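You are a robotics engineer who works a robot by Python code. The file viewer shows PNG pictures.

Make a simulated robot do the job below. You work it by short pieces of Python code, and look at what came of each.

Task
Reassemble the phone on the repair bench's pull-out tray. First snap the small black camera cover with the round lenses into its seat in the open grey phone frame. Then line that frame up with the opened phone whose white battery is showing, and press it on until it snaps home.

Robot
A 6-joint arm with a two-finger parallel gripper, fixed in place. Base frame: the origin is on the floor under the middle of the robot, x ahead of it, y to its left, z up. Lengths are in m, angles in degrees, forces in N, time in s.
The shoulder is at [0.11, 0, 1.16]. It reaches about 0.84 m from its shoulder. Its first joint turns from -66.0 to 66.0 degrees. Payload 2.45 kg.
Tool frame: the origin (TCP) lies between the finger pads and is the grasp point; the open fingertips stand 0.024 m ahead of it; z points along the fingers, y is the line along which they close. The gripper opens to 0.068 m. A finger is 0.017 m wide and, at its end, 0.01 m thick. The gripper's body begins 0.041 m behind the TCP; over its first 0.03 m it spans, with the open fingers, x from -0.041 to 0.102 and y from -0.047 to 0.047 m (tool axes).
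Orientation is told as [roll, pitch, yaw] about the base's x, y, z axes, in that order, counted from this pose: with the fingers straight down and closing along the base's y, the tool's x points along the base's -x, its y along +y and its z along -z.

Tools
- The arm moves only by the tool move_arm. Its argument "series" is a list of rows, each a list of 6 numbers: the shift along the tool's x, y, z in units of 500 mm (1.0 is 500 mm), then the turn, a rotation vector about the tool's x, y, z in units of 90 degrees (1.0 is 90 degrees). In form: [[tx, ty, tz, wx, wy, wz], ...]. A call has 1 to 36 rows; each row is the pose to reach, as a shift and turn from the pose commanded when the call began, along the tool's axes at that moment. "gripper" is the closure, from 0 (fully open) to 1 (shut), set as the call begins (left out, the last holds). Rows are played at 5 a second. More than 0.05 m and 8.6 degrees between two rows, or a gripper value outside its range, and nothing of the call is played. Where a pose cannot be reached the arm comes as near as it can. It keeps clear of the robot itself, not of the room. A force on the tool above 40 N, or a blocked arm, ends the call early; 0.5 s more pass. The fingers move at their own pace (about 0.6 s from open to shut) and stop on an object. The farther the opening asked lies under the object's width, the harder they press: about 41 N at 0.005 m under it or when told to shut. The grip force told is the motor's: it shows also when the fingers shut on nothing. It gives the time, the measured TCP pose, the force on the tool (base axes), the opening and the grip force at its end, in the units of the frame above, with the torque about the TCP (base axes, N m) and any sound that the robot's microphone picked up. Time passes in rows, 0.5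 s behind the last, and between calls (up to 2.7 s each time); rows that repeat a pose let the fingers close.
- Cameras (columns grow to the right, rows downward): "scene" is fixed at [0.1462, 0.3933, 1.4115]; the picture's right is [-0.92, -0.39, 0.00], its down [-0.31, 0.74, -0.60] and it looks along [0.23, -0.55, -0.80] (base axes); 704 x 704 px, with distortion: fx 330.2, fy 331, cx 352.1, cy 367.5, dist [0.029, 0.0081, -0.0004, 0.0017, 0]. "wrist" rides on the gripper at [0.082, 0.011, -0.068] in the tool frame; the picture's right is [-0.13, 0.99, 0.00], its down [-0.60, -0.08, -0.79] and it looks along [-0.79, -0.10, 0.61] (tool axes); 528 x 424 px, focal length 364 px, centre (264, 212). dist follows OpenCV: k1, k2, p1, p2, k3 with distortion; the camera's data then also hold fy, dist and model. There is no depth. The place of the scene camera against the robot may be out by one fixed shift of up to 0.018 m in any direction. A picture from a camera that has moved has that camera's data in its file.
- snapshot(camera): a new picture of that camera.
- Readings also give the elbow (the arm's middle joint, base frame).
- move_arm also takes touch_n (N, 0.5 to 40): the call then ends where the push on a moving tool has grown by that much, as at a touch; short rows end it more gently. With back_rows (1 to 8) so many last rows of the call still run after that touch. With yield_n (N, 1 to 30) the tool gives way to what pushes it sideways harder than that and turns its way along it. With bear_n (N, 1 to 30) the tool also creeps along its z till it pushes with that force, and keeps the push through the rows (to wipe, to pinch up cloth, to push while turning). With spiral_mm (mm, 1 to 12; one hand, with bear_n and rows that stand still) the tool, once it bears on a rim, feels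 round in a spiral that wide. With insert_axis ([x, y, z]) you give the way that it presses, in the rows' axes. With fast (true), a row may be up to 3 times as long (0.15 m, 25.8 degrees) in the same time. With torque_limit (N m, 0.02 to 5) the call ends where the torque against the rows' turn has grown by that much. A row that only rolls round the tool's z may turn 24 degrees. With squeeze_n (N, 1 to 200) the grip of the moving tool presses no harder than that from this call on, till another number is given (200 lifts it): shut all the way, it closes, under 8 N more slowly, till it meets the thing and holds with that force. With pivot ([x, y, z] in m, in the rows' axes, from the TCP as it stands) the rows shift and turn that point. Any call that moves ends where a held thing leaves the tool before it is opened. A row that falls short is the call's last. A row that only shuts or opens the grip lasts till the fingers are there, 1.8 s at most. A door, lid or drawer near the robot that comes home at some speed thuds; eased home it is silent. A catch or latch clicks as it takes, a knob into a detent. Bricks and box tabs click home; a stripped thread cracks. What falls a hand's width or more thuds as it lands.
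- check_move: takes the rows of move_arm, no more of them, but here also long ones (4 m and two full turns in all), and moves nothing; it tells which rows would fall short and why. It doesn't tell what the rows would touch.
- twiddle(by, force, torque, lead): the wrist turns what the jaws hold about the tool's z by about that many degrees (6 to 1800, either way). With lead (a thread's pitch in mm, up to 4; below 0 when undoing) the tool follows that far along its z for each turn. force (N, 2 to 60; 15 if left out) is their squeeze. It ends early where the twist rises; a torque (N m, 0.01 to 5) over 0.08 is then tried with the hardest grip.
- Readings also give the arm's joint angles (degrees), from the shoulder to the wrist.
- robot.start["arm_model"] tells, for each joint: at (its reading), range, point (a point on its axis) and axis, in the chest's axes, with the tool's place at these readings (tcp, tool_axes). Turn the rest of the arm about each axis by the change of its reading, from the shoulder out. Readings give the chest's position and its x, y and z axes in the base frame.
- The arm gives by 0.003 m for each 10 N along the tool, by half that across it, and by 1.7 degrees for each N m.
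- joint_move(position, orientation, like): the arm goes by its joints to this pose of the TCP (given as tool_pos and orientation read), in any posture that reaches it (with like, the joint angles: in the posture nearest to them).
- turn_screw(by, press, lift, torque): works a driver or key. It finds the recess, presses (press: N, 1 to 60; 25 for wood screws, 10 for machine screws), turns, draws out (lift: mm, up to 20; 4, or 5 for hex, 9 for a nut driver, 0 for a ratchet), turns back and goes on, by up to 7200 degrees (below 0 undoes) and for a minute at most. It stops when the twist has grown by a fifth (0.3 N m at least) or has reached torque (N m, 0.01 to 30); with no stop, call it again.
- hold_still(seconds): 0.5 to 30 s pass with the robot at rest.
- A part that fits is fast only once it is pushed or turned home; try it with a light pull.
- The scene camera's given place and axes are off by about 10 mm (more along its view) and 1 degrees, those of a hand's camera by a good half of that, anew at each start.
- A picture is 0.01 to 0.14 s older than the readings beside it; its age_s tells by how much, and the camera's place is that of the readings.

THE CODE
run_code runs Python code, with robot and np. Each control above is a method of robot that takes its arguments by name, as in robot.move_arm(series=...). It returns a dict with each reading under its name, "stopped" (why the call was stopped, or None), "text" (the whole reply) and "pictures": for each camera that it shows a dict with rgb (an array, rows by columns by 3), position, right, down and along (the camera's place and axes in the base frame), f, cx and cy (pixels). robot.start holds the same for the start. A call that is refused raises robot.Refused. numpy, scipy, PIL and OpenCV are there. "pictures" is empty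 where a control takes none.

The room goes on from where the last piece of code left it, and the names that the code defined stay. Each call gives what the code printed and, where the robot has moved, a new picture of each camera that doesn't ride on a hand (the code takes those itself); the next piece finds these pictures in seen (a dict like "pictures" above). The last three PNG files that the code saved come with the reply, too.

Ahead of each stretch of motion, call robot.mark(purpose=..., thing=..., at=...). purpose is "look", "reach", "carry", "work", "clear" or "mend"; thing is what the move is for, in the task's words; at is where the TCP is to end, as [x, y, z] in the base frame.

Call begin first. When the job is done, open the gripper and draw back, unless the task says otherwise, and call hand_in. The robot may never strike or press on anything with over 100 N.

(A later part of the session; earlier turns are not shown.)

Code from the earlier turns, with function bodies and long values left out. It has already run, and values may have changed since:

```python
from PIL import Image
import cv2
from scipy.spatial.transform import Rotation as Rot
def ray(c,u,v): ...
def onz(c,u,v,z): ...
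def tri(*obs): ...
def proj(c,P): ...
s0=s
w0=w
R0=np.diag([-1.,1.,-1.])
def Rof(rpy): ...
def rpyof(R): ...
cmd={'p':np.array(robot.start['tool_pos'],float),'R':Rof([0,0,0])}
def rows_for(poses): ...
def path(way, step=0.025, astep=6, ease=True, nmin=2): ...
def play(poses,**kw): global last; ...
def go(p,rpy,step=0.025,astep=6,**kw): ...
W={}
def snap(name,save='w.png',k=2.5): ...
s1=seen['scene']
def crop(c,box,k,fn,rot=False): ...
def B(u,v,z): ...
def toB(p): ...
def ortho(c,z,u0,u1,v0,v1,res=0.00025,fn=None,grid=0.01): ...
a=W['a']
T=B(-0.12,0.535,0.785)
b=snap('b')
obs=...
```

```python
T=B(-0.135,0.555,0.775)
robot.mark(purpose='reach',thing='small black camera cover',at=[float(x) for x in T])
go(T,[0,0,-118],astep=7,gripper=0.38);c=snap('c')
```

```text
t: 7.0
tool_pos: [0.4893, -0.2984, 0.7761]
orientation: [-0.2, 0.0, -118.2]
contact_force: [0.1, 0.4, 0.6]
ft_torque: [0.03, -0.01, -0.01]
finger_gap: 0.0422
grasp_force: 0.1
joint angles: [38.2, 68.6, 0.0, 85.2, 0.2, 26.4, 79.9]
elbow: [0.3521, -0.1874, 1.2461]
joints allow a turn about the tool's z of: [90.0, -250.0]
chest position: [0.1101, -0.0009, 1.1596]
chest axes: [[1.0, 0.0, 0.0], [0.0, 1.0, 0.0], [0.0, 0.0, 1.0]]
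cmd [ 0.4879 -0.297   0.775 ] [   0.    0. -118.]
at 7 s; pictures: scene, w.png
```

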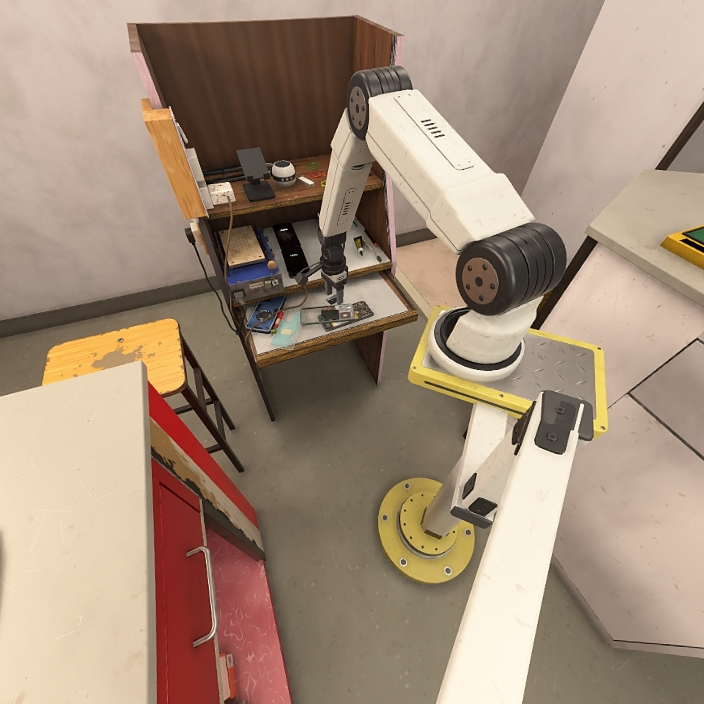

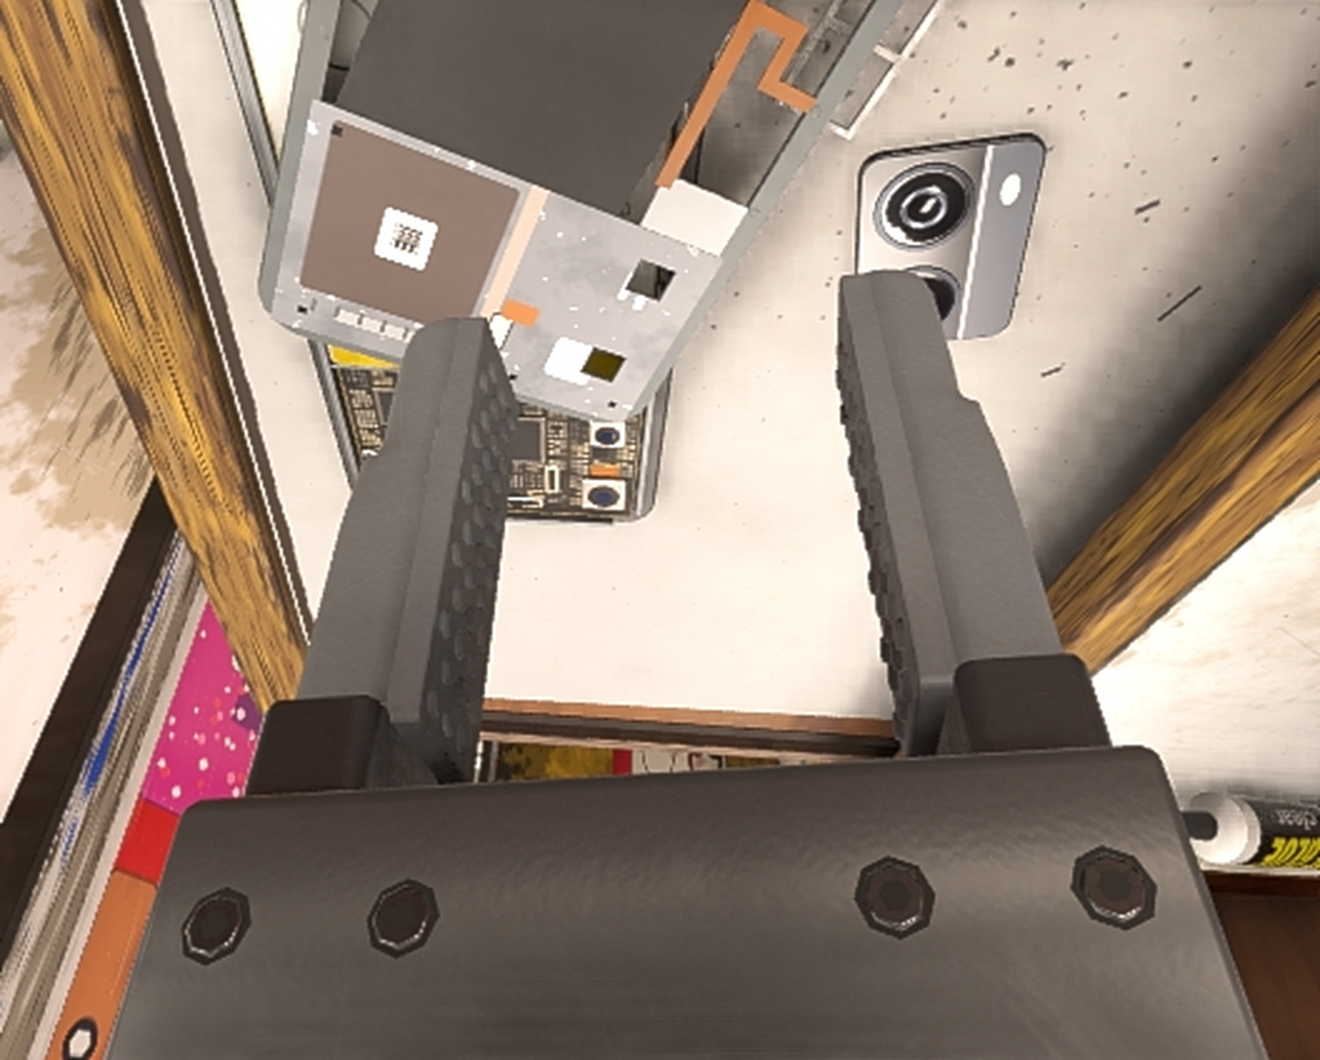

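```python
for k,cc in W.items():
    Rm=Rof(cc['to']);Rc=np.stack([cc['right'],cc['down'],cc['along']],1)
    print(k,'meas',(Rm.T@(cc['position']-cc['tp'])).round(4),(Rm.T@Rc).round(4).T.ravel())
    print(k,'cmd ',(cc['cR'].T@(cc['position']-cc['cp']-[.0011,-.0006,.0018])).round(4),(cc['cR'].T@Rc).round(4).T.ravel())
for n,uv in {'QR':(407,238),'scr1':(612,404),'holeR':(603,364),'holeL':(651,279),'orange':(519,313),'lensL':(926,206),'flash':(1010,189),'pcam1':(604,496),'pcam2':(607,436),'speck':(1051,372),'speck2':(1000,0)}.items():
    if n!='speck2': obs[n]['c']=uv
for n,o in obs.items():
    p,e=tri(*[(W[k],u/2.5,v/2.5) for k,(u,v) in o.items()]);print(n,(toB(p)*1000).round(1),np.round(e,4))
for z in (0.73,0.74,0.75,0.76,0.77):
    print(z,'sheet edge b',[toB(onz(b,u/2.5,v/2.5,z)).round(3) for u,v in [(520,778),(1005,631)]],'c',[toB(onz(c,u/2.5,v/2.5,z)).round(3) for u,v in [(1095,675),(1318,484)]])
ims=[ortho(W[k],0.712,-0.18,-0.03,0.47,0.63,0.0003) for k in 'abc']
Image.fromarray(np.hstack(ims)).save('a.png')
crop(c,(310,30,450,160),9,'b.png')
```

```text
a meas [ 0.081   0.0118 -0.0685] [-0.1288  0.9916 -0.0014 -0.6012 -0.0792 -0.7952 -0.7886 -0.1016  0.6064]
a cmd  [ 0.0809  0.0089 -0.0683] [-0.1254  0.9921 -0.004  -0.6029 -0.0793 -0.7939 -0.7879 -0.0972  0.6081]
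b meas [ 0.082   0.0113 -0.0674] [-1.300e-01  9.914e-01 -6.000e-04 -6.049e-01 -7.980e-02 -7.922e-01
 -7.855e-01 -1.025e-01  6.103e-01]
b cmd  [ 0.0815  0.0112 -0.0671] [-1.300e-01  9.914e-01 -6.000e-04 -6.049e-01 -7.980e-02 -7.922e-01
 -7.855e-01 -1.025e-01  6.103e-01]
c meas [ 0.0818  0.0096 -0.0685] [-1.286e-01  9.917e-01 -2.000e-04 -6.053e-01 -7.860e-02 -7.920e-01
 -7.856e-01 -1.018e-01  6.105e-01]
c cmd  [ 0.0811  0.0108 -0.0678] [-0.1321  0.9912  0.0033 -0.605  -0.078  -0.7923 -0.7852 -0.1067  0.6101]
QR [-119.5  515.   712.8] [0.0011 0.0014 0.0003]
scr1 [-85.2 554.1 711.2] [0.0011 0.0013 0.0002]
scr2 [-95.6 516.1 714.1] [0.0012 0.0012]
holeR [-95.4 550.9 711. ] [0.0012 0.0014 0.0002]
holeL [-116.   557.2  710. ] [0.0013 0.0015 0.0002]
orange [-106.2  534.4  712.1] [0.0012 0.0014 0.0002]
lensR [-111.   609.9  699.3] [0.0012 0.0012]
lensL [-131.1  604.8  698.2] [0.0013 0.0015 0.0002]
flash [-137.3  617.7  699.1] [0.0011 0.0014 0.0003]
pcam1 [-47.  556.5 704.1] [0.0011 0.0012 0.0001]
pcam2 [-69.  554.5 704.7] [0.0008 0.0012 0.0004]
chip [-62.5 534.1 703.1] [0.0013 0.0013]
chip2 [-68.7 508.2 703.6] [0.0012 0.0012]
speck [-79.1 657.9 667.5] [0.0043 0.0094 0.0092]
speck2 [-180.9  615.8  699.2] [0.0013 0.0013]
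0.73 sheet edge b [array([0.043, 0.69 , 0.73 ]), array([-0.126,  0.688,  0.73 ])] c [array([-0.027,  0.688,  0.73 ]), array([-0.105,  0.69 ,  0.73 ])]
0.74 sheet edge b [array([0.026, 0.672, 0.74 ]), array([-0.129,  0.67 ,  0.74 ])] c [array([-0.044,  0.676,  0.74 ]), array([-0.115,  0.677,  0.74 ])]
0.75 sheet edge b [array([0.009, 0.654, 0.75 ]), array([-0.133,  0.653,  0.75 ])] c [array([-0.06 ,  0.663,  0.75 ]), array([-0.124,  0.664,  0.75 ])]
0.76 sheet edge b [array([-0.008,  0.636,  0.76 ]), array([-0.136,  0.635,  0.76 ])] c [array([-0.077,  0.65 ,  0.76 ]), array([-0.134,  0.651,  0.76 ])]
0.77 sheet edge b [array([-0.025,  0.618,  0.77 ]), array([-0.139,  0.617,  0.77 ])] c [array([-0.093,  0.637,  0.77 ]), array([-0.144,  0.638,  0.77 ])]
at 7 s; pictures: a.png, b.png
```

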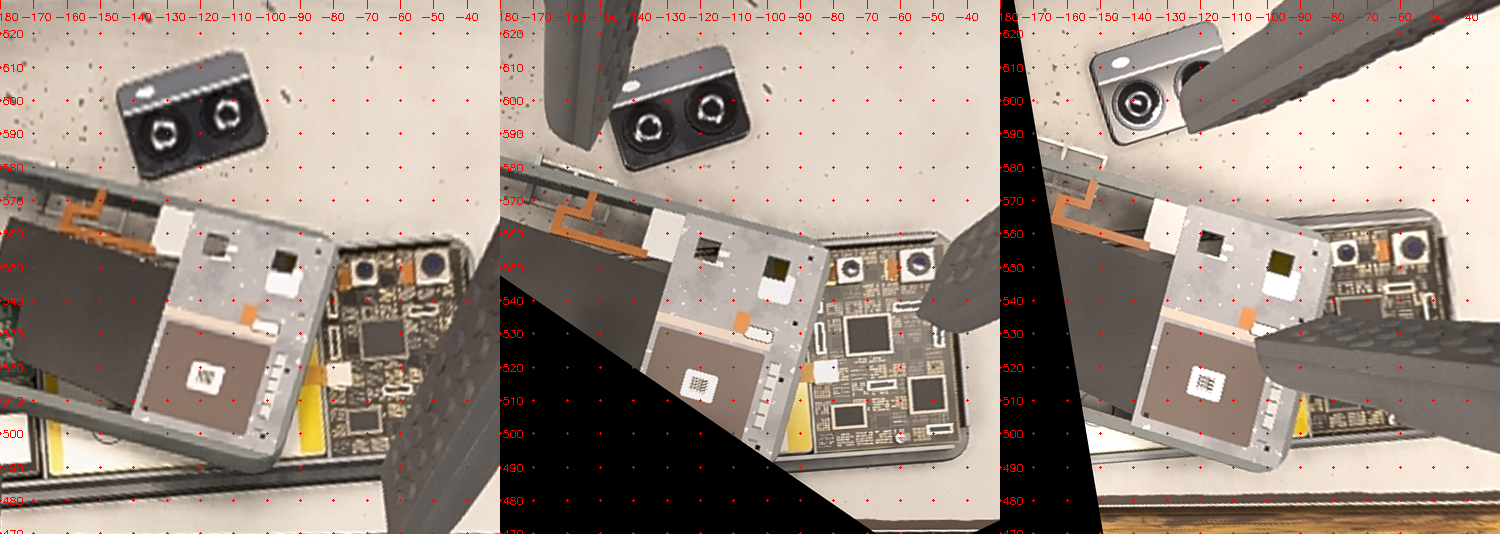

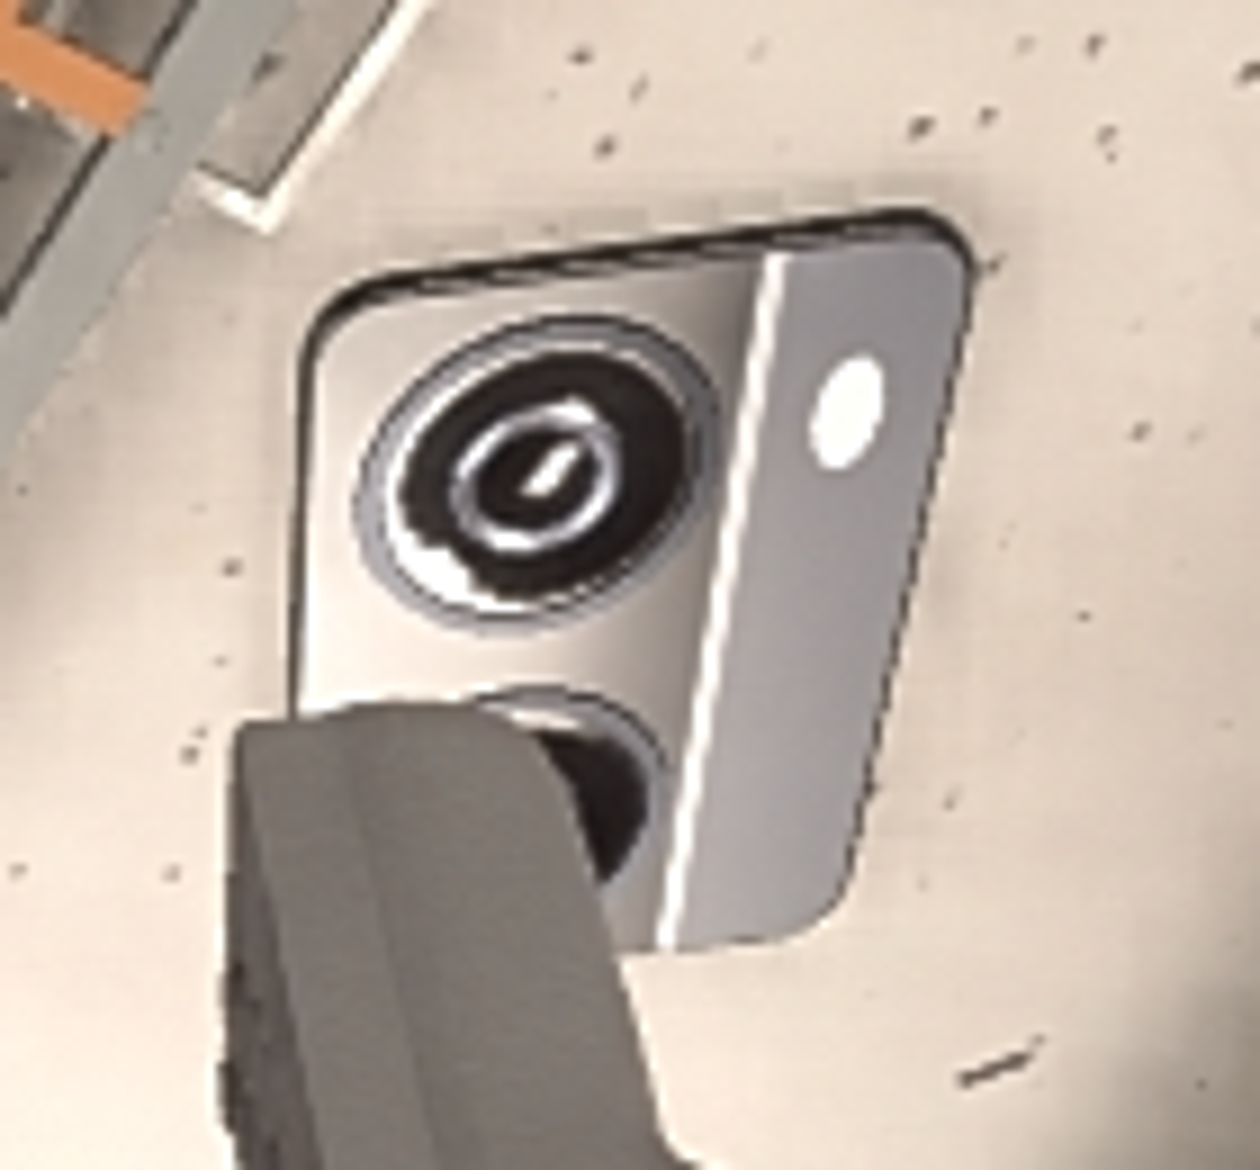

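```python
def gcrop(c,box,k,g=10,gamma=1.0):
    x0,y0,x1,y1=box
    rgb=(255*(c['rgb']/255.)**gamma).astype(np.uint8)
    im=np.array(Image.fromarray(rgb).crop(box).resize((int((x1-x0)*k),int((y1-y0)*k)),Image.BICUBIC))
    for x in range(-(-x0//g)*g,x1,g):
        cv2.putText(im,str(x),(int((x-x0)*k)-12,12),0,0.4,(255,0,0),1)
        for y in range(-(-y0//g)*g,y1,g): cv2.circle(im,(int((x-x0)*k),int((y-y0)*k)),1,(255,0,0),-1)
    for y in range(-(-y0//g)*g,y1,g): cv2.putText(im,str(y),(0,int((y-y0)*k)+4),0,0.4,(255,0,0),1)
    return im
def sv(im,fn): Image.fromarray(im).save(fn)
sv(np.hstack([gcrop(b,(70,120,190,330),5.5,gamma=.6),gcrop(b,(360,95,480,305),5.5,gamma=.6)]),'a.png')
sv(np.hstack([gcrop(c,(100,120,220,330),5.5,gamma=.6),gcrop(c,(325,95,445,305),5.5,gamma=.6)]),'b.png')
Mp=np.array([0.0813,0.0110,-0.0675]);MR=np.array([[-.1293,.9916,0],[-.6035,-.0787,-.7935],[-.7868,-.1026,.6086]]).T
u_,_,v_=np.linalg.svd(MR);MR=u_@v_
def toolcam(Mp,MR): return dict(position=Mp,right=MR[:,0],down=MR[:,1],along=MR[:,2],f=363.6,cx=264.,cy=212.)
tc=toolcam(Mp,MR)
for g in (0.0676,0.0422):
    print(proj(tc,[[x,y*g/2,0.024] for y in(-1,1) for x in (0.0085,-0.0085)]).round(1))
```

```text
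[[155.7 134.2]
 [172.9 170.7]
 [369.2 111.9]
 [364.3 152.8]]
[[193.9 130.2]
 [207.3 167.5]
 [327.1 116.3]
 [326.8 156.3]]
at 7 s; pictures: a.png, b.png
```

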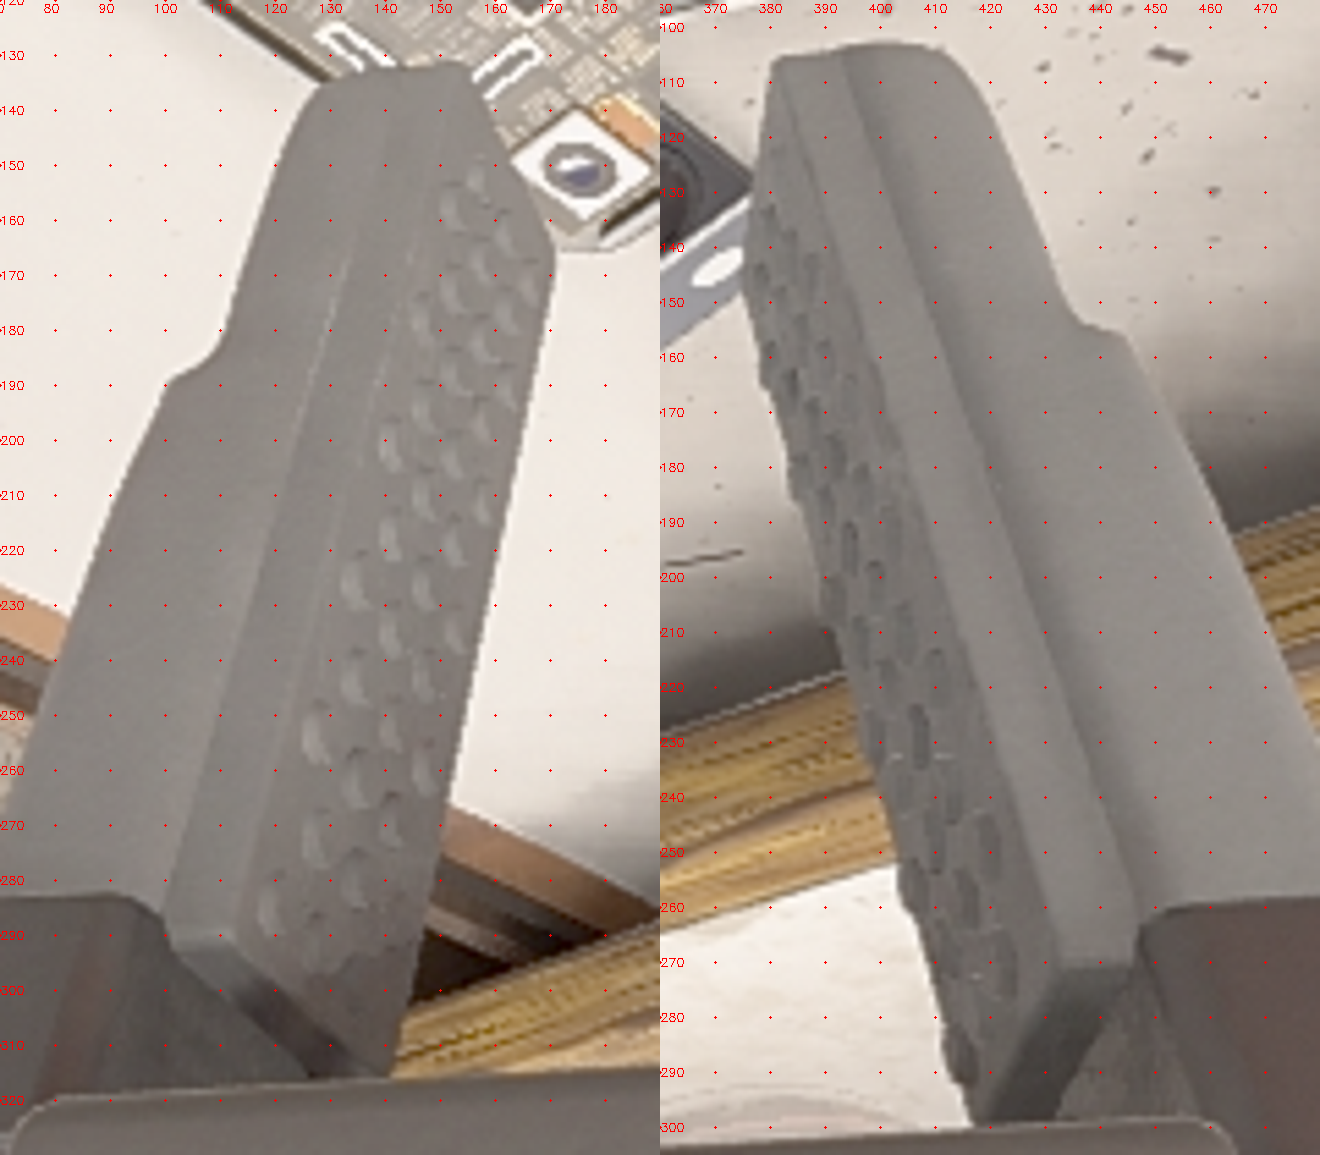

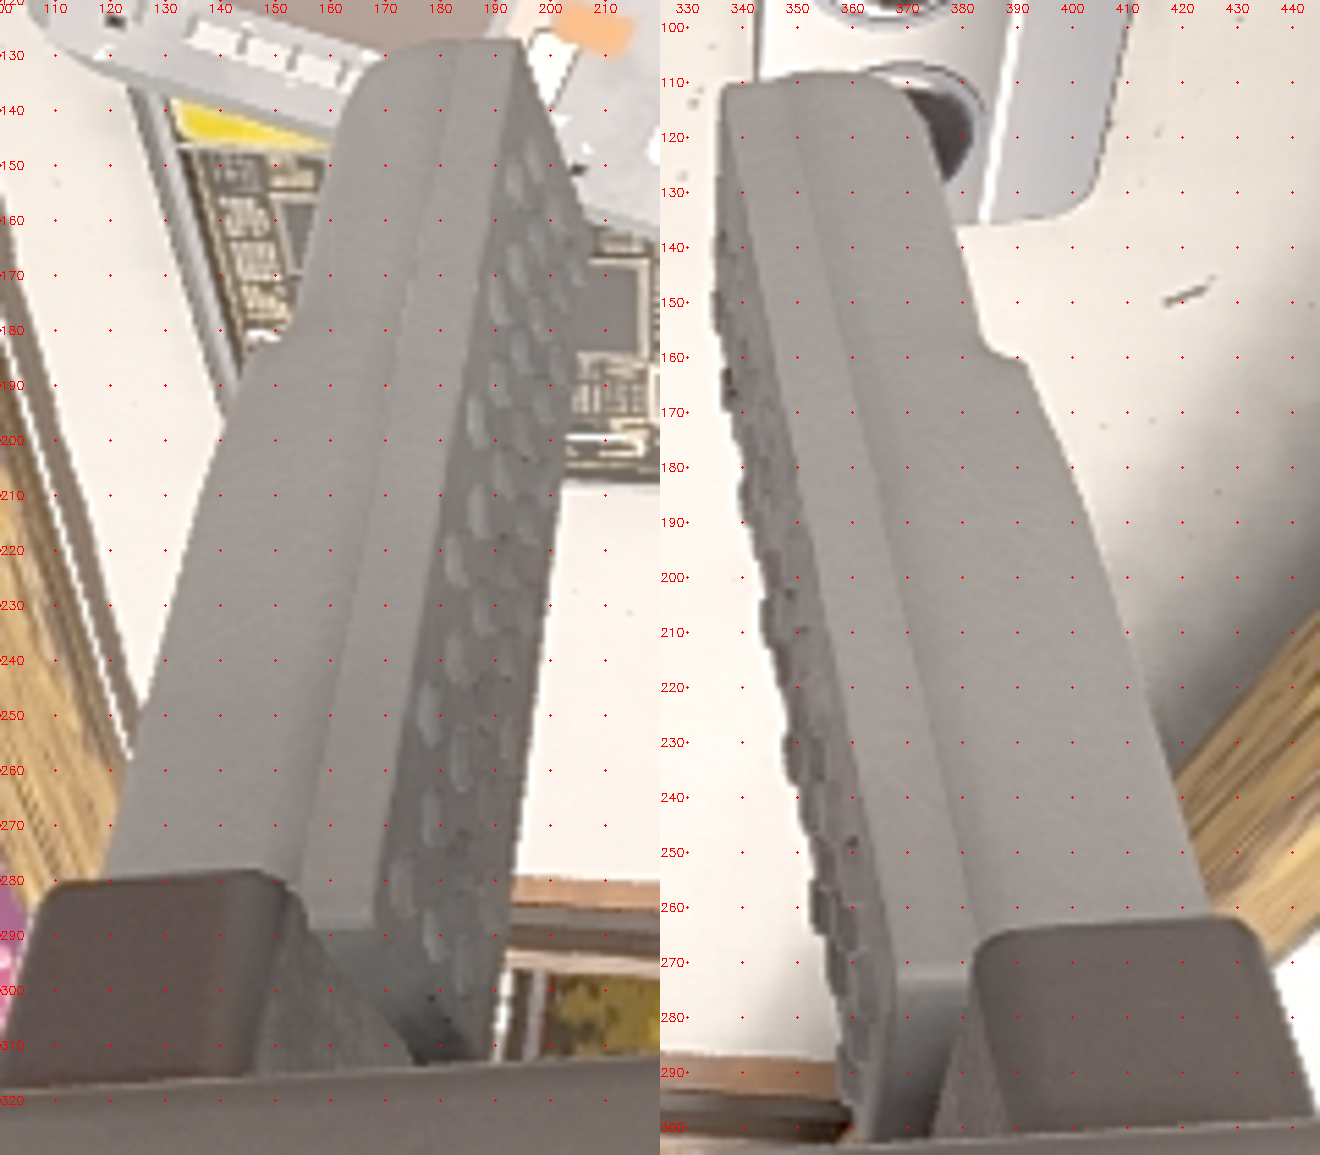

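```python
from scipy.optimize import least_squares
def Rcam(c):
    u_,_,v_=np.linalg.svd(np.stack([c['right'],c['down'],c['along']],1));return u_@v_
MR0=R0.T@Rcam(w0);Mp0=np.array([0.0815,0.011,-0.0677])
def tcp_of(c):
    R=Rcam(c)@MR0.T;return np.array(c['position'])-R@Mp0,R
# observations in native pixels
O={n:{k:(u/2.5,v/2.5) for k,(u,v) in o.items()} for n,o in obs.items()}
del O['speck']['c']
O['speck3']={'b':(823/2.5,489/2.5),'c':(1051/2.5,372/2.5)}
O['speck4']={'b':(921/2.5,492/2.5),'c':(1180/2.5,303/2.5)}
F={'near':{0.0676:[(154.3,131.0),(380.5,105.8)],0.0422:[(194.3,126.8),(336.3,110.2)]},
'far':{0.0676:[(171.3,165.5),(375.2,146)],0.0422:[(207.3,162),(335.3,150)]},
'back':{0.0676:[(113,290.5),(432,270.5)],0.0422:[(167.5,288.5),(367.5,273)]},
'step':{0.0676:[(100.3,189.5),(444.5,156.5)],0.0422:[(145.5,185),(391.7,161.3)]}}
F0={'near':([.0085,0,.024],[.0005,.0005,.0005]),'far':([-.0085,0,.024],[.0005,.0005,.0005]),'back':([.0085,0,-.024],[.0005,.0005,.01]),'step':([.0085,.012,.005],[.003,.01,.01])}
CAL={}
def BA(O,verbose=True):
    names=[n for n in O if len(O[n])>1];views=sorted({k for n in names for k in O[n]})
    x0=np.concatenate([np.zeros(6+6*len(views)+12)]+[tri(*[(W[k],*uv) for k,uv in O[n].items()])[0] for n in names])
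    def unpack(x):
        Mp=Mp0+x[:3];MR=Rot.from_rotvec(x[3:6]).as_matrix()@MR0;cams={}
        for i,k in enumerate(views):
            p,R=tcp_of(W[k]);d=x[6+6*i:12+6*i];p=p+d[:3];R=Rot.from_rotvec(d[3:]).as_matrix()@R
            cams[k]=toolcam(p+R@Mp,R@MR);cams[k]['rgb']=W[k]['rgb'];cams[k]['tcp']=p;cams[k]['R']=R
        j=6+6*len(views)
        return Mp,MR,cams,x[j:j+12].reshape(4,3),x[j+12:].reshape(-1,3)
    def res(x):
        Mp,MR,cams,fd,P=unpack(x);r=[x[:3]/.005,x[3:6]/.012]
        for i in range(len(views)): d=x[6+6*i:12+6*i];r+=[d[:3]/.0004,d[3:]/.0015]
        tc=toolcam(Mp,MR)
        for i,n in enumerate(F):
            r.append(fd[i]/F0[n][1]);q=F0[n][0]+fd[i]
            for g,uvs in F[n].items():
                r.append((proj(tc,[[q[0],sg*(g/2+q[1]),q[2]] for sg in(-1,1)])-uvs).ravel()/(1.2 if n=='far' else .7))
        for n,p in zip(names,P):
            for k,uv in O[n].items(): r.append((proj(cams[k],p)[0]-uv)/.5)
        return np.concatenate(r)
    sol=least_squares(res,x0,x_scale=1e-3,loss='soft_l1');Mp,MR,cams,fd,P=unpack(sol.x)
    sd=np.sqrt(np.diag(np.linalg.inv(sol.jac.T@sol.jac)))
    CAL.update(Mp=Mp,MR=MR,cams=cams,P=dict(zip(names,P)))
    print('mount d mm',(sol.x[:3]*1e3).round(2),'deg',np.degrees(sol.x[3:6]).round(2),'sd',(sd[:3]*1e3).round(2),np.degrees(sd[3:6]).round(2),'rms',np.sqrt(np.mean(sol.fun**2)).round(2))
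    print('fingers',(fd*1e3).round(1).tolist())
    for i,k in enumerate(views): d=sol.x[6+6*i:12+6*i];print(k,(d[:3]*1e3).round(1),np.degrees(d[3:]).round(2),'tcp',(toB(cams[k]['tcp'])*1e3).round(1),'cmd',(toB(W[k]['cp'])*1e3).round(1),'meas',(toB(W[k]['tp'])*1e3).round(1))
    if verbose:
        for n,p in zip(names,P): print(n,(toB(p)*1e3).round(1),[float(np.linalg.norm(proj(cams[k],p)[0]-uv).round(1)) for k,uv in O[n].items()])
def cam(k):
    if k in CAL['cams']: return CAL['cams'][k]
    p,R=tcp_of(W[k]);c=toolcam(p+R@CAL['Mp'],R@CAL['MR']);c.update(rgb=W[k]['rgb'],tcp=p,R=R);return c
BA(O)
```

```text
mount d mm [-4.37 -2.43  3.41] deg [-0.23 -0.13  0.04] sd [0.64 0.37 0.91] [0.13 0.25 0.17] rms 0.42
fingers [[-0.3, 0.3, -0.3], [0.5, 0.4, 0.3], [-0.2, -0.1, -5.6], [0.0, -0.8, -4.1]]
a [ 0.2  0.4 -0.2] [ 0.04 -0.01  0.03] tcp [-126.5  447.3  802. ] cmd [-127.3  445.5  800. ] meas [-125.2  446.7  801.4]
b [-0.5 -0.3  0.2] [-0.02  0.01 -0.01] tcp [-120.   535.9  786.1] cmd [-120.  535.  785.] meas [-120.   536.6  786.5]
c [ 0.1 -0.1 -0. ] [ 0.   -0.    0.01] tcp [-135.1  555.6  776.6] cmd [-135.  555.  775.] meas [-135.   557.   776.1]
QR [-117.6  515.8  713.8] [0.2, 0.1, 0.1]
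scr1 [-84.6 553.3 712.7] [0.2, 0.2, 0.1]
scr2 [-94.2 517.3 714.4] [0.0, 0.0]
holeR [-94.4 550.4 712.4] [0.2, 0.1, 0.1]
holeL [-114.4  556.4  711.5] [0.2, 0.1, 0.0]
orange [-105.   534.4  713.5] [0.3, 0.3, 0.2]
lensR [-109.5  606.9  702. ] [0.0, 0.0]
lensL [-128.9  602.4  700.4] [0.3, 0.2, 0.1]
flash [-135.   614.7  701.5] [0.2, 0.1, 0.0]
pcam1 [-47.6 555.7 705.6] [0.1, 0.1, 0.1]
pcam2 [-68.9 553.9 706.3] [0.5, 0.1, 0.3]
chip [-62.1 534.6 703.9] [0.2, 0.2]
chip2 [-68.  509.7 703.9] [0.0, 0.0]
speck [-90.6 616.5 698.8] [0.1, 0.1]
speck2 [-177.2  614.7  700.2] [0.1, 0.1]
speck3 [-96.  643.6 699.8] [0.1, 0.1]
speck4 [-116.3  659.7  699.3] [0.0, 0.0]
at 7 s; pictures: none, as the robot has not moved
```

```python
sv(np.hstack([ortho(cam(k),0.7015,-0.16,-0.09,0.565,0.645,0.000125,grid=0.01) for k in 'abc']),'a.png')
P=CAL['P'];Q=toB([P[n] for n in('QR','scr1','scr2','holeR','holeL','orange')])
co=np.linalg.lstsq(np.c_[Q[:,:2],np.ones(len(Q))],Q[:,2],rcond=None)[0];print(co)
zf=lambda U,V:co[0]*U+co[1]*V+co[2]
sv(np.hstack([ortho(cam(k),zf,-0.15,-0.07,0.485,0.585,0.0001,grid=0.01) for k in 'bc']),'b.png')
```

```text
[ 0.02821865 -0.05821789  0.74722364]
at 7 s; pictures: a.png, b.png
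```

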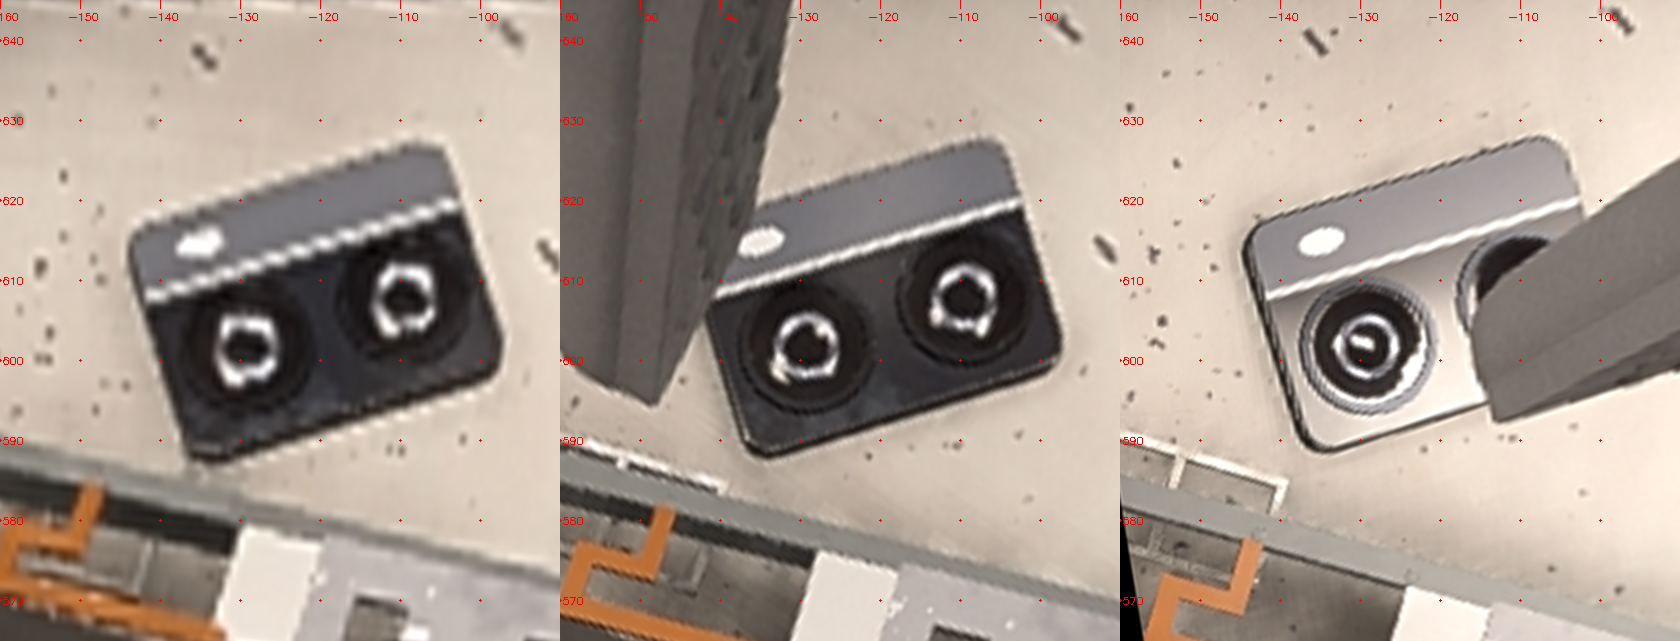

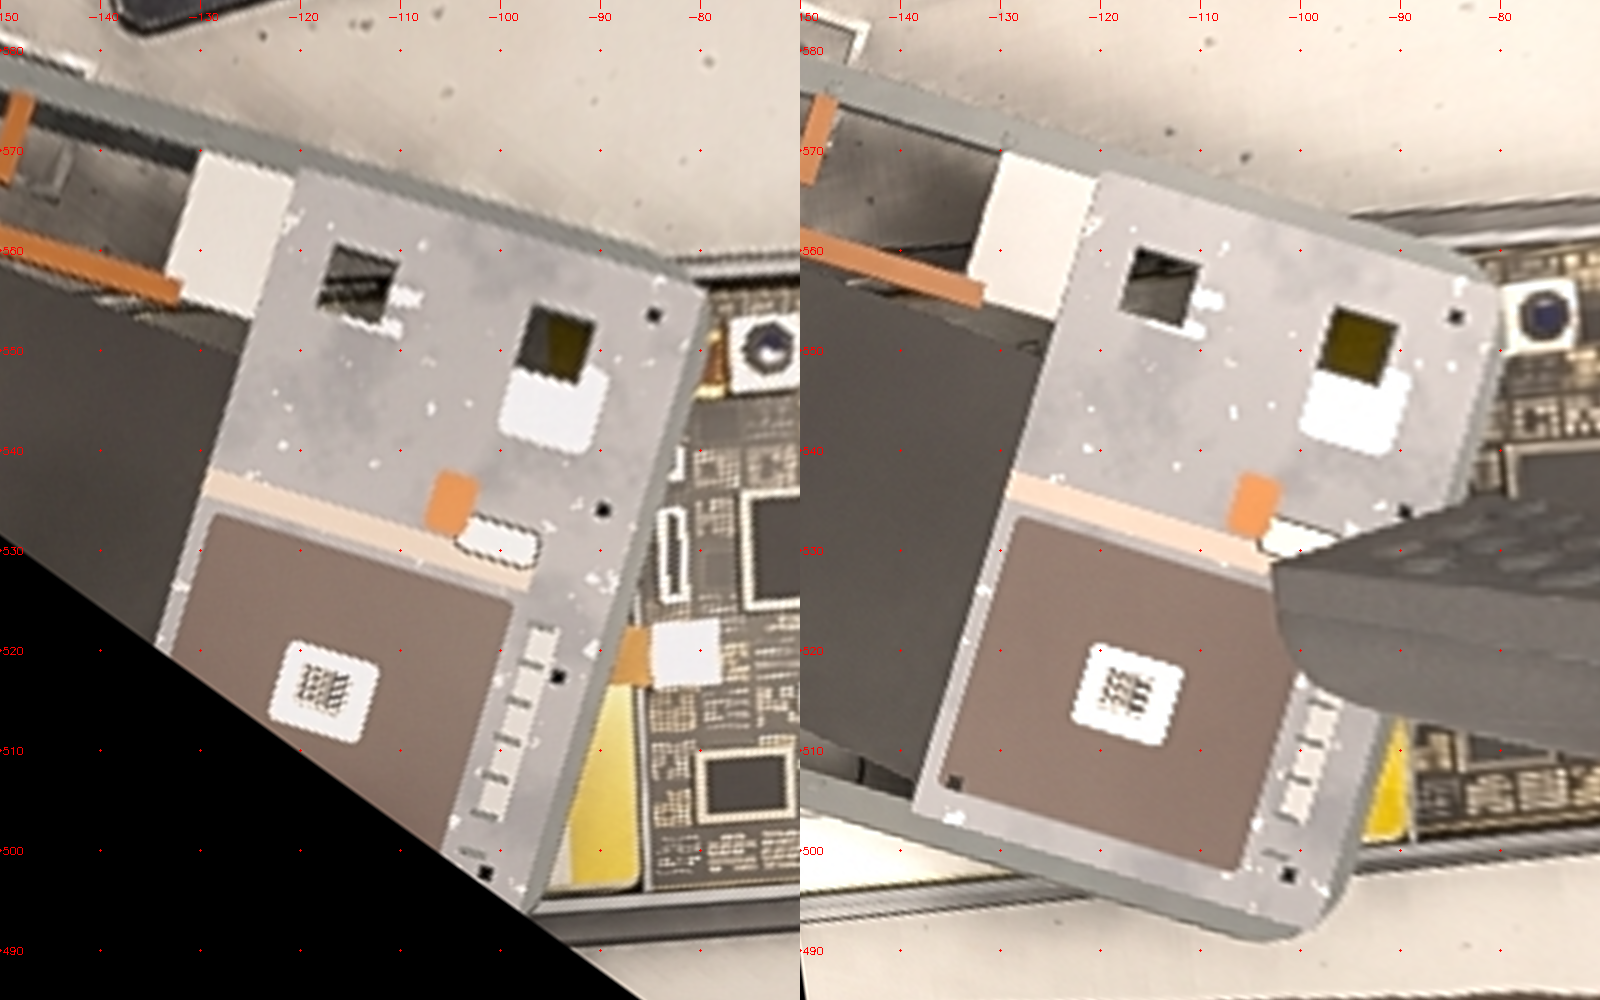

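```python
cmd['p']=cmd['p']+B(0,0.0008,0.0015)
def fl(p): return [round(float(x),4) for x in p]
G=B(-0.1204,0.6082,0.7235)
robot.mark(purpose='reach',thing='small black camera cover',at=fl(G))
Rg=Rof([0,0,-118.5])
play(path([(B(-0.123,0.599,0.758),Rg),(G+[0,0,0.012],Rg)],0.018),gripper=0.43)
d=snap('d')
cd=cam('d');print(toB(cd['tcp'])*1e3,rpyof(cd['R']))
sv(ortho(cd,0.7015,-0.16,-0.08,0.565,0.645,0.0001),'a.png')
```

```text
t: 8.6
tool_pos: [0.5151, -0.3451, 0.7358]
orientation: [-0.2, 0.0, -118.1]
contact_force: [0.1, -0.6, 0.1]
ft_torque: [-0.03, 0.01, -0.01]
finger_gap: 0.039
grasp_force: 0.0
joint angles: [40.5, 81.0, 0.0, 65.0, 0.1, 34.2, 77.7]
elbow: [0.3509, -0.2068, 1.1784]
joints allow a turn about the tool's z of: [90.0, -250.0]
chest position: [0.1101, -0.0009, 1.1596]
chest axes: [[1.0, 0.0, 0.0], [0.0, 1.0, 0.0], [0.0, 0.0, 1.0]]
cmd [ 0.5152 -0.3449  0.7355] [   0.     0.  -118.5]
[-121.52307057  608.2452597   734.73764681] [  -0.30967101    0.22730424 -118.26355105]
at 9 s; pictures: scene, w.png, a.png
```

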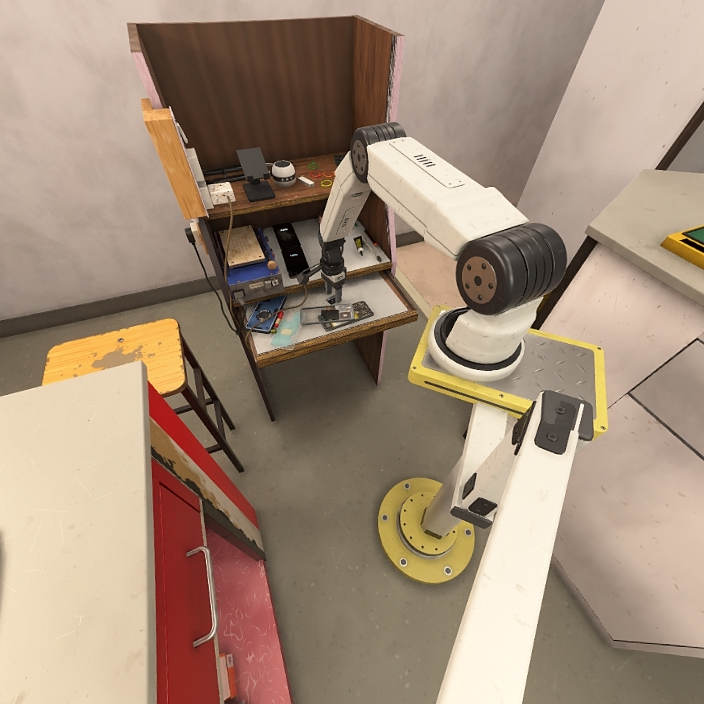

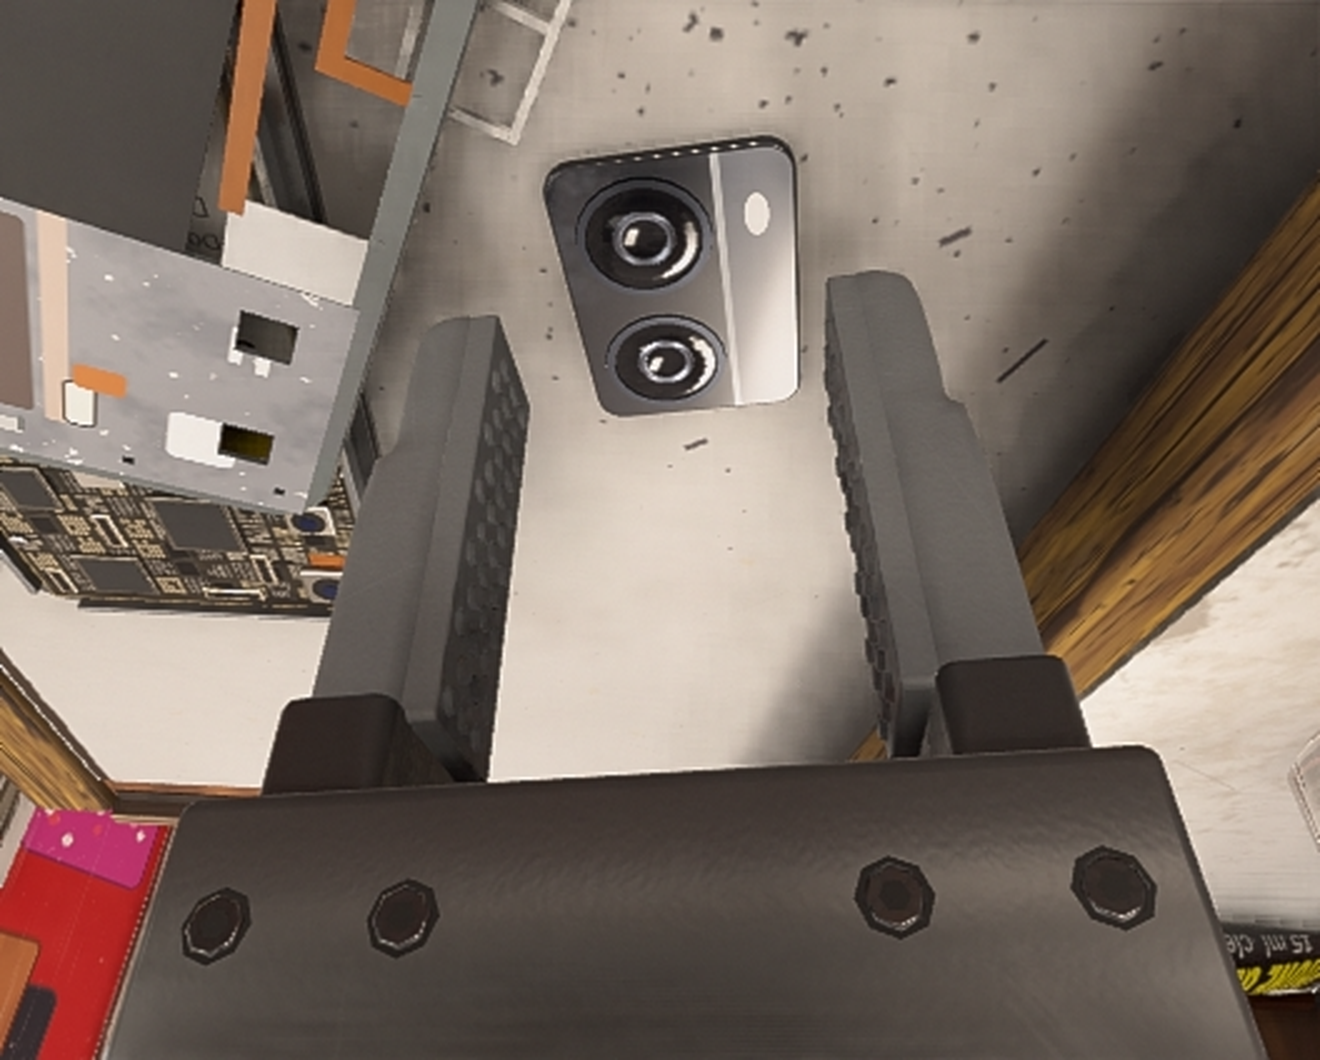

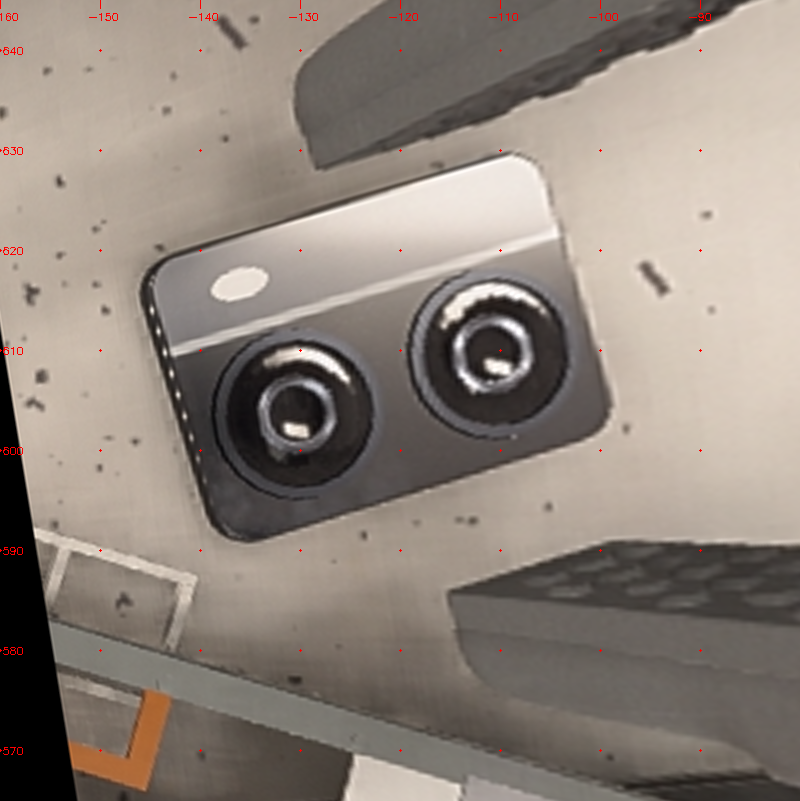

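```python
for n,uv in {'scr1':(279,491.5),'holeR':(246,443),'holeL':(267,338),'orange':(100,381),'lensL':(645,238),'lensR':(666,362),'flash':(757,214),'pcam2':(310,523),'speck':(696,444),'speck3':(955,238),'speck4':(1022,360)}.items(): O[n]['d']=(uv[0]/2.5,uv[1]/2.5)
import inspect
SP,SR=0.0008,0.003
def BA(O,verbose=True):
    names=[n for n in O if len(O[n])>1];views=sorted({k for n in names for k in O[n]})
    x0=np.concatenate([np.zeros(6+6*len(views)+12)]+[tri(*[(W[k],*uv) for k,uv in O[n].items()])[0] for n in names])
    pri={}
    for k in views:
        p,R=tcp_of(W[k]);p=(p+W[k]['tp'])/2;R=Rot.from_matrix([R,Rof(W[k]['to'])]).mean().as_matrix();pri[k]=(p,R)
    def unpack(x):
        Mp=Mp0+x[:3];MR=Rot.from_rotvec(x[3:6]).as_matrix()@MR0;cams={}
        for i,k in enumerate(views):
            p,R=pri[k];d=x[6+6*i:12+6*i];p=p+d[:3];R=Rot.from_rotvec(d[3:]).as_matrix()@R
            cams[k]=toolcam(p+R@Mp,R@MR);cams[k]['rgb']=W[k]['rgb'];cams[k]['tcp']=p;cams[k]['R']=R
        j=6+6*len(views)
        return Mp,MR,cams,x[j:j+12].reshape(4,3),x[j+12:].reshape(-1,3)
    def res(x):
        Mp,MR,cams,fd,P=unpack(x);r=[x[:3]/.005,x[3:6]/.012]
        for i in range(len(views)): d=x[6+6*i:12+6*i];r+=[d[:3]/SP,d[3:]/SR]
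        tc=toolcam(Mp,MR)
        for i,n in enumerate(F):
            r.append(fd[i]/F0[n][1]);q=F0[n][0]+fd[i]
            for g,uvs in F[n].items():
                r.append((proj(tc,[[q[0],sg*(g/2+q[1]),q[2]] for sg in(-1,1)])-uvs).ravel()/(1.2 if n=='far' else .7))
        for n,p in zip(names,P):
            for k,uv in O[n].items(): r.append((proj(cams[k],p)[0]-uv)/.4)
        return np.concatenate(r)
    sol=least_squares(res,x0,x_scale=1e-3,loss='soft_l1');Mp,MR,cams,fd,P=unpack(sol.x)
    sd=np.sqrt(np.diag(np.linalg.inv(sol.jac.T@sol.jac)))
    CAL.update(Mp=Mp,MR=MR,cams=cams,P=dict(zip(names,P)))
    print('mount d mm',(sol.x[:3]*1e3).round(2),'deg',np.degrees(sol.x[3:6]).round(2),'sd',(sd[:3]*1e3).round(2),np.degrees(sd[3:6]).round(2),'rms',np.sqrt(np.mean(sol.fun**2)).round(2))
    for i,k in enumerate(views): d=sol.x[6+6*i:12+6*i];print(k,(d[:3]*1e3).round(1),np.degrees(d[3:]).round(2),'tcp',(toB(cams[k]['tcp'])*1e3).round(1),rpyof(cams[k]['R']).round(2),'cmd',(toB(W[k]['cp'])*1e3).round(1),'meas',(toB(W[k]['tp'])*1e3).round(1))
    if verbose:
        for n,p in zip(names,P): print(n,(toB(p)*1e3).round(1),[float(np.linalg.norm(proj(cams[k],p)[0]-uv).round(1)) for k,uv in O[n].items()])
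BA(O)
cd=cam('d');P=CAL['P']
for n in('lensL','lensR','flash','speck'): print(n,(cd['R'].T@(P[n]-cd['tcp'])*1e3).round(1))
```

```text
mount d mm [-4.15 -2.18  3.36] deg [-0.16 -0.17  0.15] sd [0.66 0.37 0.94] [0.13 0.26 0.17] rms 13.23
a [0.3 0.4 0.1] [-0.02 -0.02  0.01] tcp [-126.1  447.   801.9] [  0.19  12.04 -44.76] cmd [-127.3  445.5  800. ] meas [-125.2  446.7  801.4]
b [-0.5 -0.4 -0.2] [ 0.02  0.05 -0.04] tcp [-119.7  536.3  786.1] [-6.000e-02  1.400e-01 -7.205e+01] cmd [-120.  535.  785.] meas [-120.   536.6  786.5]
c [ 0.3 -0.1  0.2] [ 0.02 -0.15  0.14] tcp [-135.1  556.5  776.6] [-1.1000e-01  2.0000e-01 -1.1803e+02] cmd [-135.  555.  775.] meas [-135.   557.   776.1]
d [-0.2  0.1 -0.2] [-0.04  0.07 -0.05] tcp [-120.8  608.1  735.1] [-3.0000e-01  5.0000e-02 -1.1823e+02] cmd [-120.4  608.2  735.5] meas [-120.2  608.3  735.8]
QR [-116.8  516.5  712.4] [0.1, 0.1, 0.1]
scr1 [-83.4 554.4 711.3] [0.2, 0.2, 0.0, 0.1]
scr2 [-93.2 517.9 713.1] [0.1, 0.0]
holeR [-93.3 551.4 710.9] [0.2, 0.2, 0.1, 0.3]
holeL [-113.5  557.5  710.2] [0.2, 0.1, 0.1, 0.1]
orange [-104.   535.4  712. ] [0.3, 0.3, 0.3, 0.2]
lensR [-108.   609.8  699.5] [0.4, 0.3, 0.2]
lensL [-128.1  603.8  699.1] [0.2, 0.2, 0.7, 0.3]
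flash [-134.   616.9  699.6] [0.1, 0.2, 0.3, 0.2]
pcam1 [-45.9 556.8 704.1] [0.1, 0.2, 0.1]
pcam2 [-67.2 555.1 704.7] [0.7, 0.2, 0.1, 0.4]
chip [-60.7 535.4 702.6] [0.2, 0.1]
chip2 [-66.8 510.2 702.6] [0.0, 0.0]
speck [-89.4 617.9 697.6] [0.1, 0.1, 0.0]
speck2 [-176.8  617.1  698.1] [0.1, 0.0]
speck3 [-85.5 668.7 677.7] [0.4, 20.6, 68.3]
speck4 [-115.1  662.3  697.5] [0.1, 0.2, 0.1]
lensL [ 8.2 -1.8 36. ]
lensR [-12.8  -1.9  35.6]
flash [10.1 12.5 35.4]
speck [-33.    0.6  37.5]
at 9 s; pictures: none, as the robot has not moved
```

```python
del O['speck3']['d']
p1=cmd['p']+cmd['R']@np.array([-0.0023,0.0018,0.008])
ps=[(cmd['p']+(p1-cmd['p'])*0.5,Rg),(p1,Rg)]+[(p1-[0,0,dz],Rg) for dz in (0.002,0.0035,0.0045,0.0053,0.006,0.0067,0.0074,0.0081,0.0088,0.0095)]
r=play(ps,touch_n=2.0)
e=snap('e')
```

```text
t: 10.5
tool_pos: [0.5152, -0.348, 0.7238]
orientation: [-0.2, 0.0, -118.1]
contact_force: [1.1, 0.5, -0.8]
ft_torque: [-0.02, -0.02, 0.02]
finger_gap: 0.039
grasp_force: 0.0
joint angles: [40.6, 83.3, 0.0, 62.4, 0.1, 34.5, 77.5]
elbow: [0.3513, -0.2088, 1.1677]
joints allow a turn about the tool's z of: [90.0, -250.0]
chest position: [0.1101, -0.0009, 1.1596]
chest axes: [[1.0, 0.0, 0.0], [0.0, 1.0, 0.0], [0.0, 0.0, 1.0]]
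stopped in row 7: the force on the tool changed by as much as was asked; the commanded pose now lies on the row's line, as far along as the tool got
cmd [ 0.5152 -0.348   0.7238] [  -0.2    0.  -118.1]
at 11 s; pictures: scene, w.png
```

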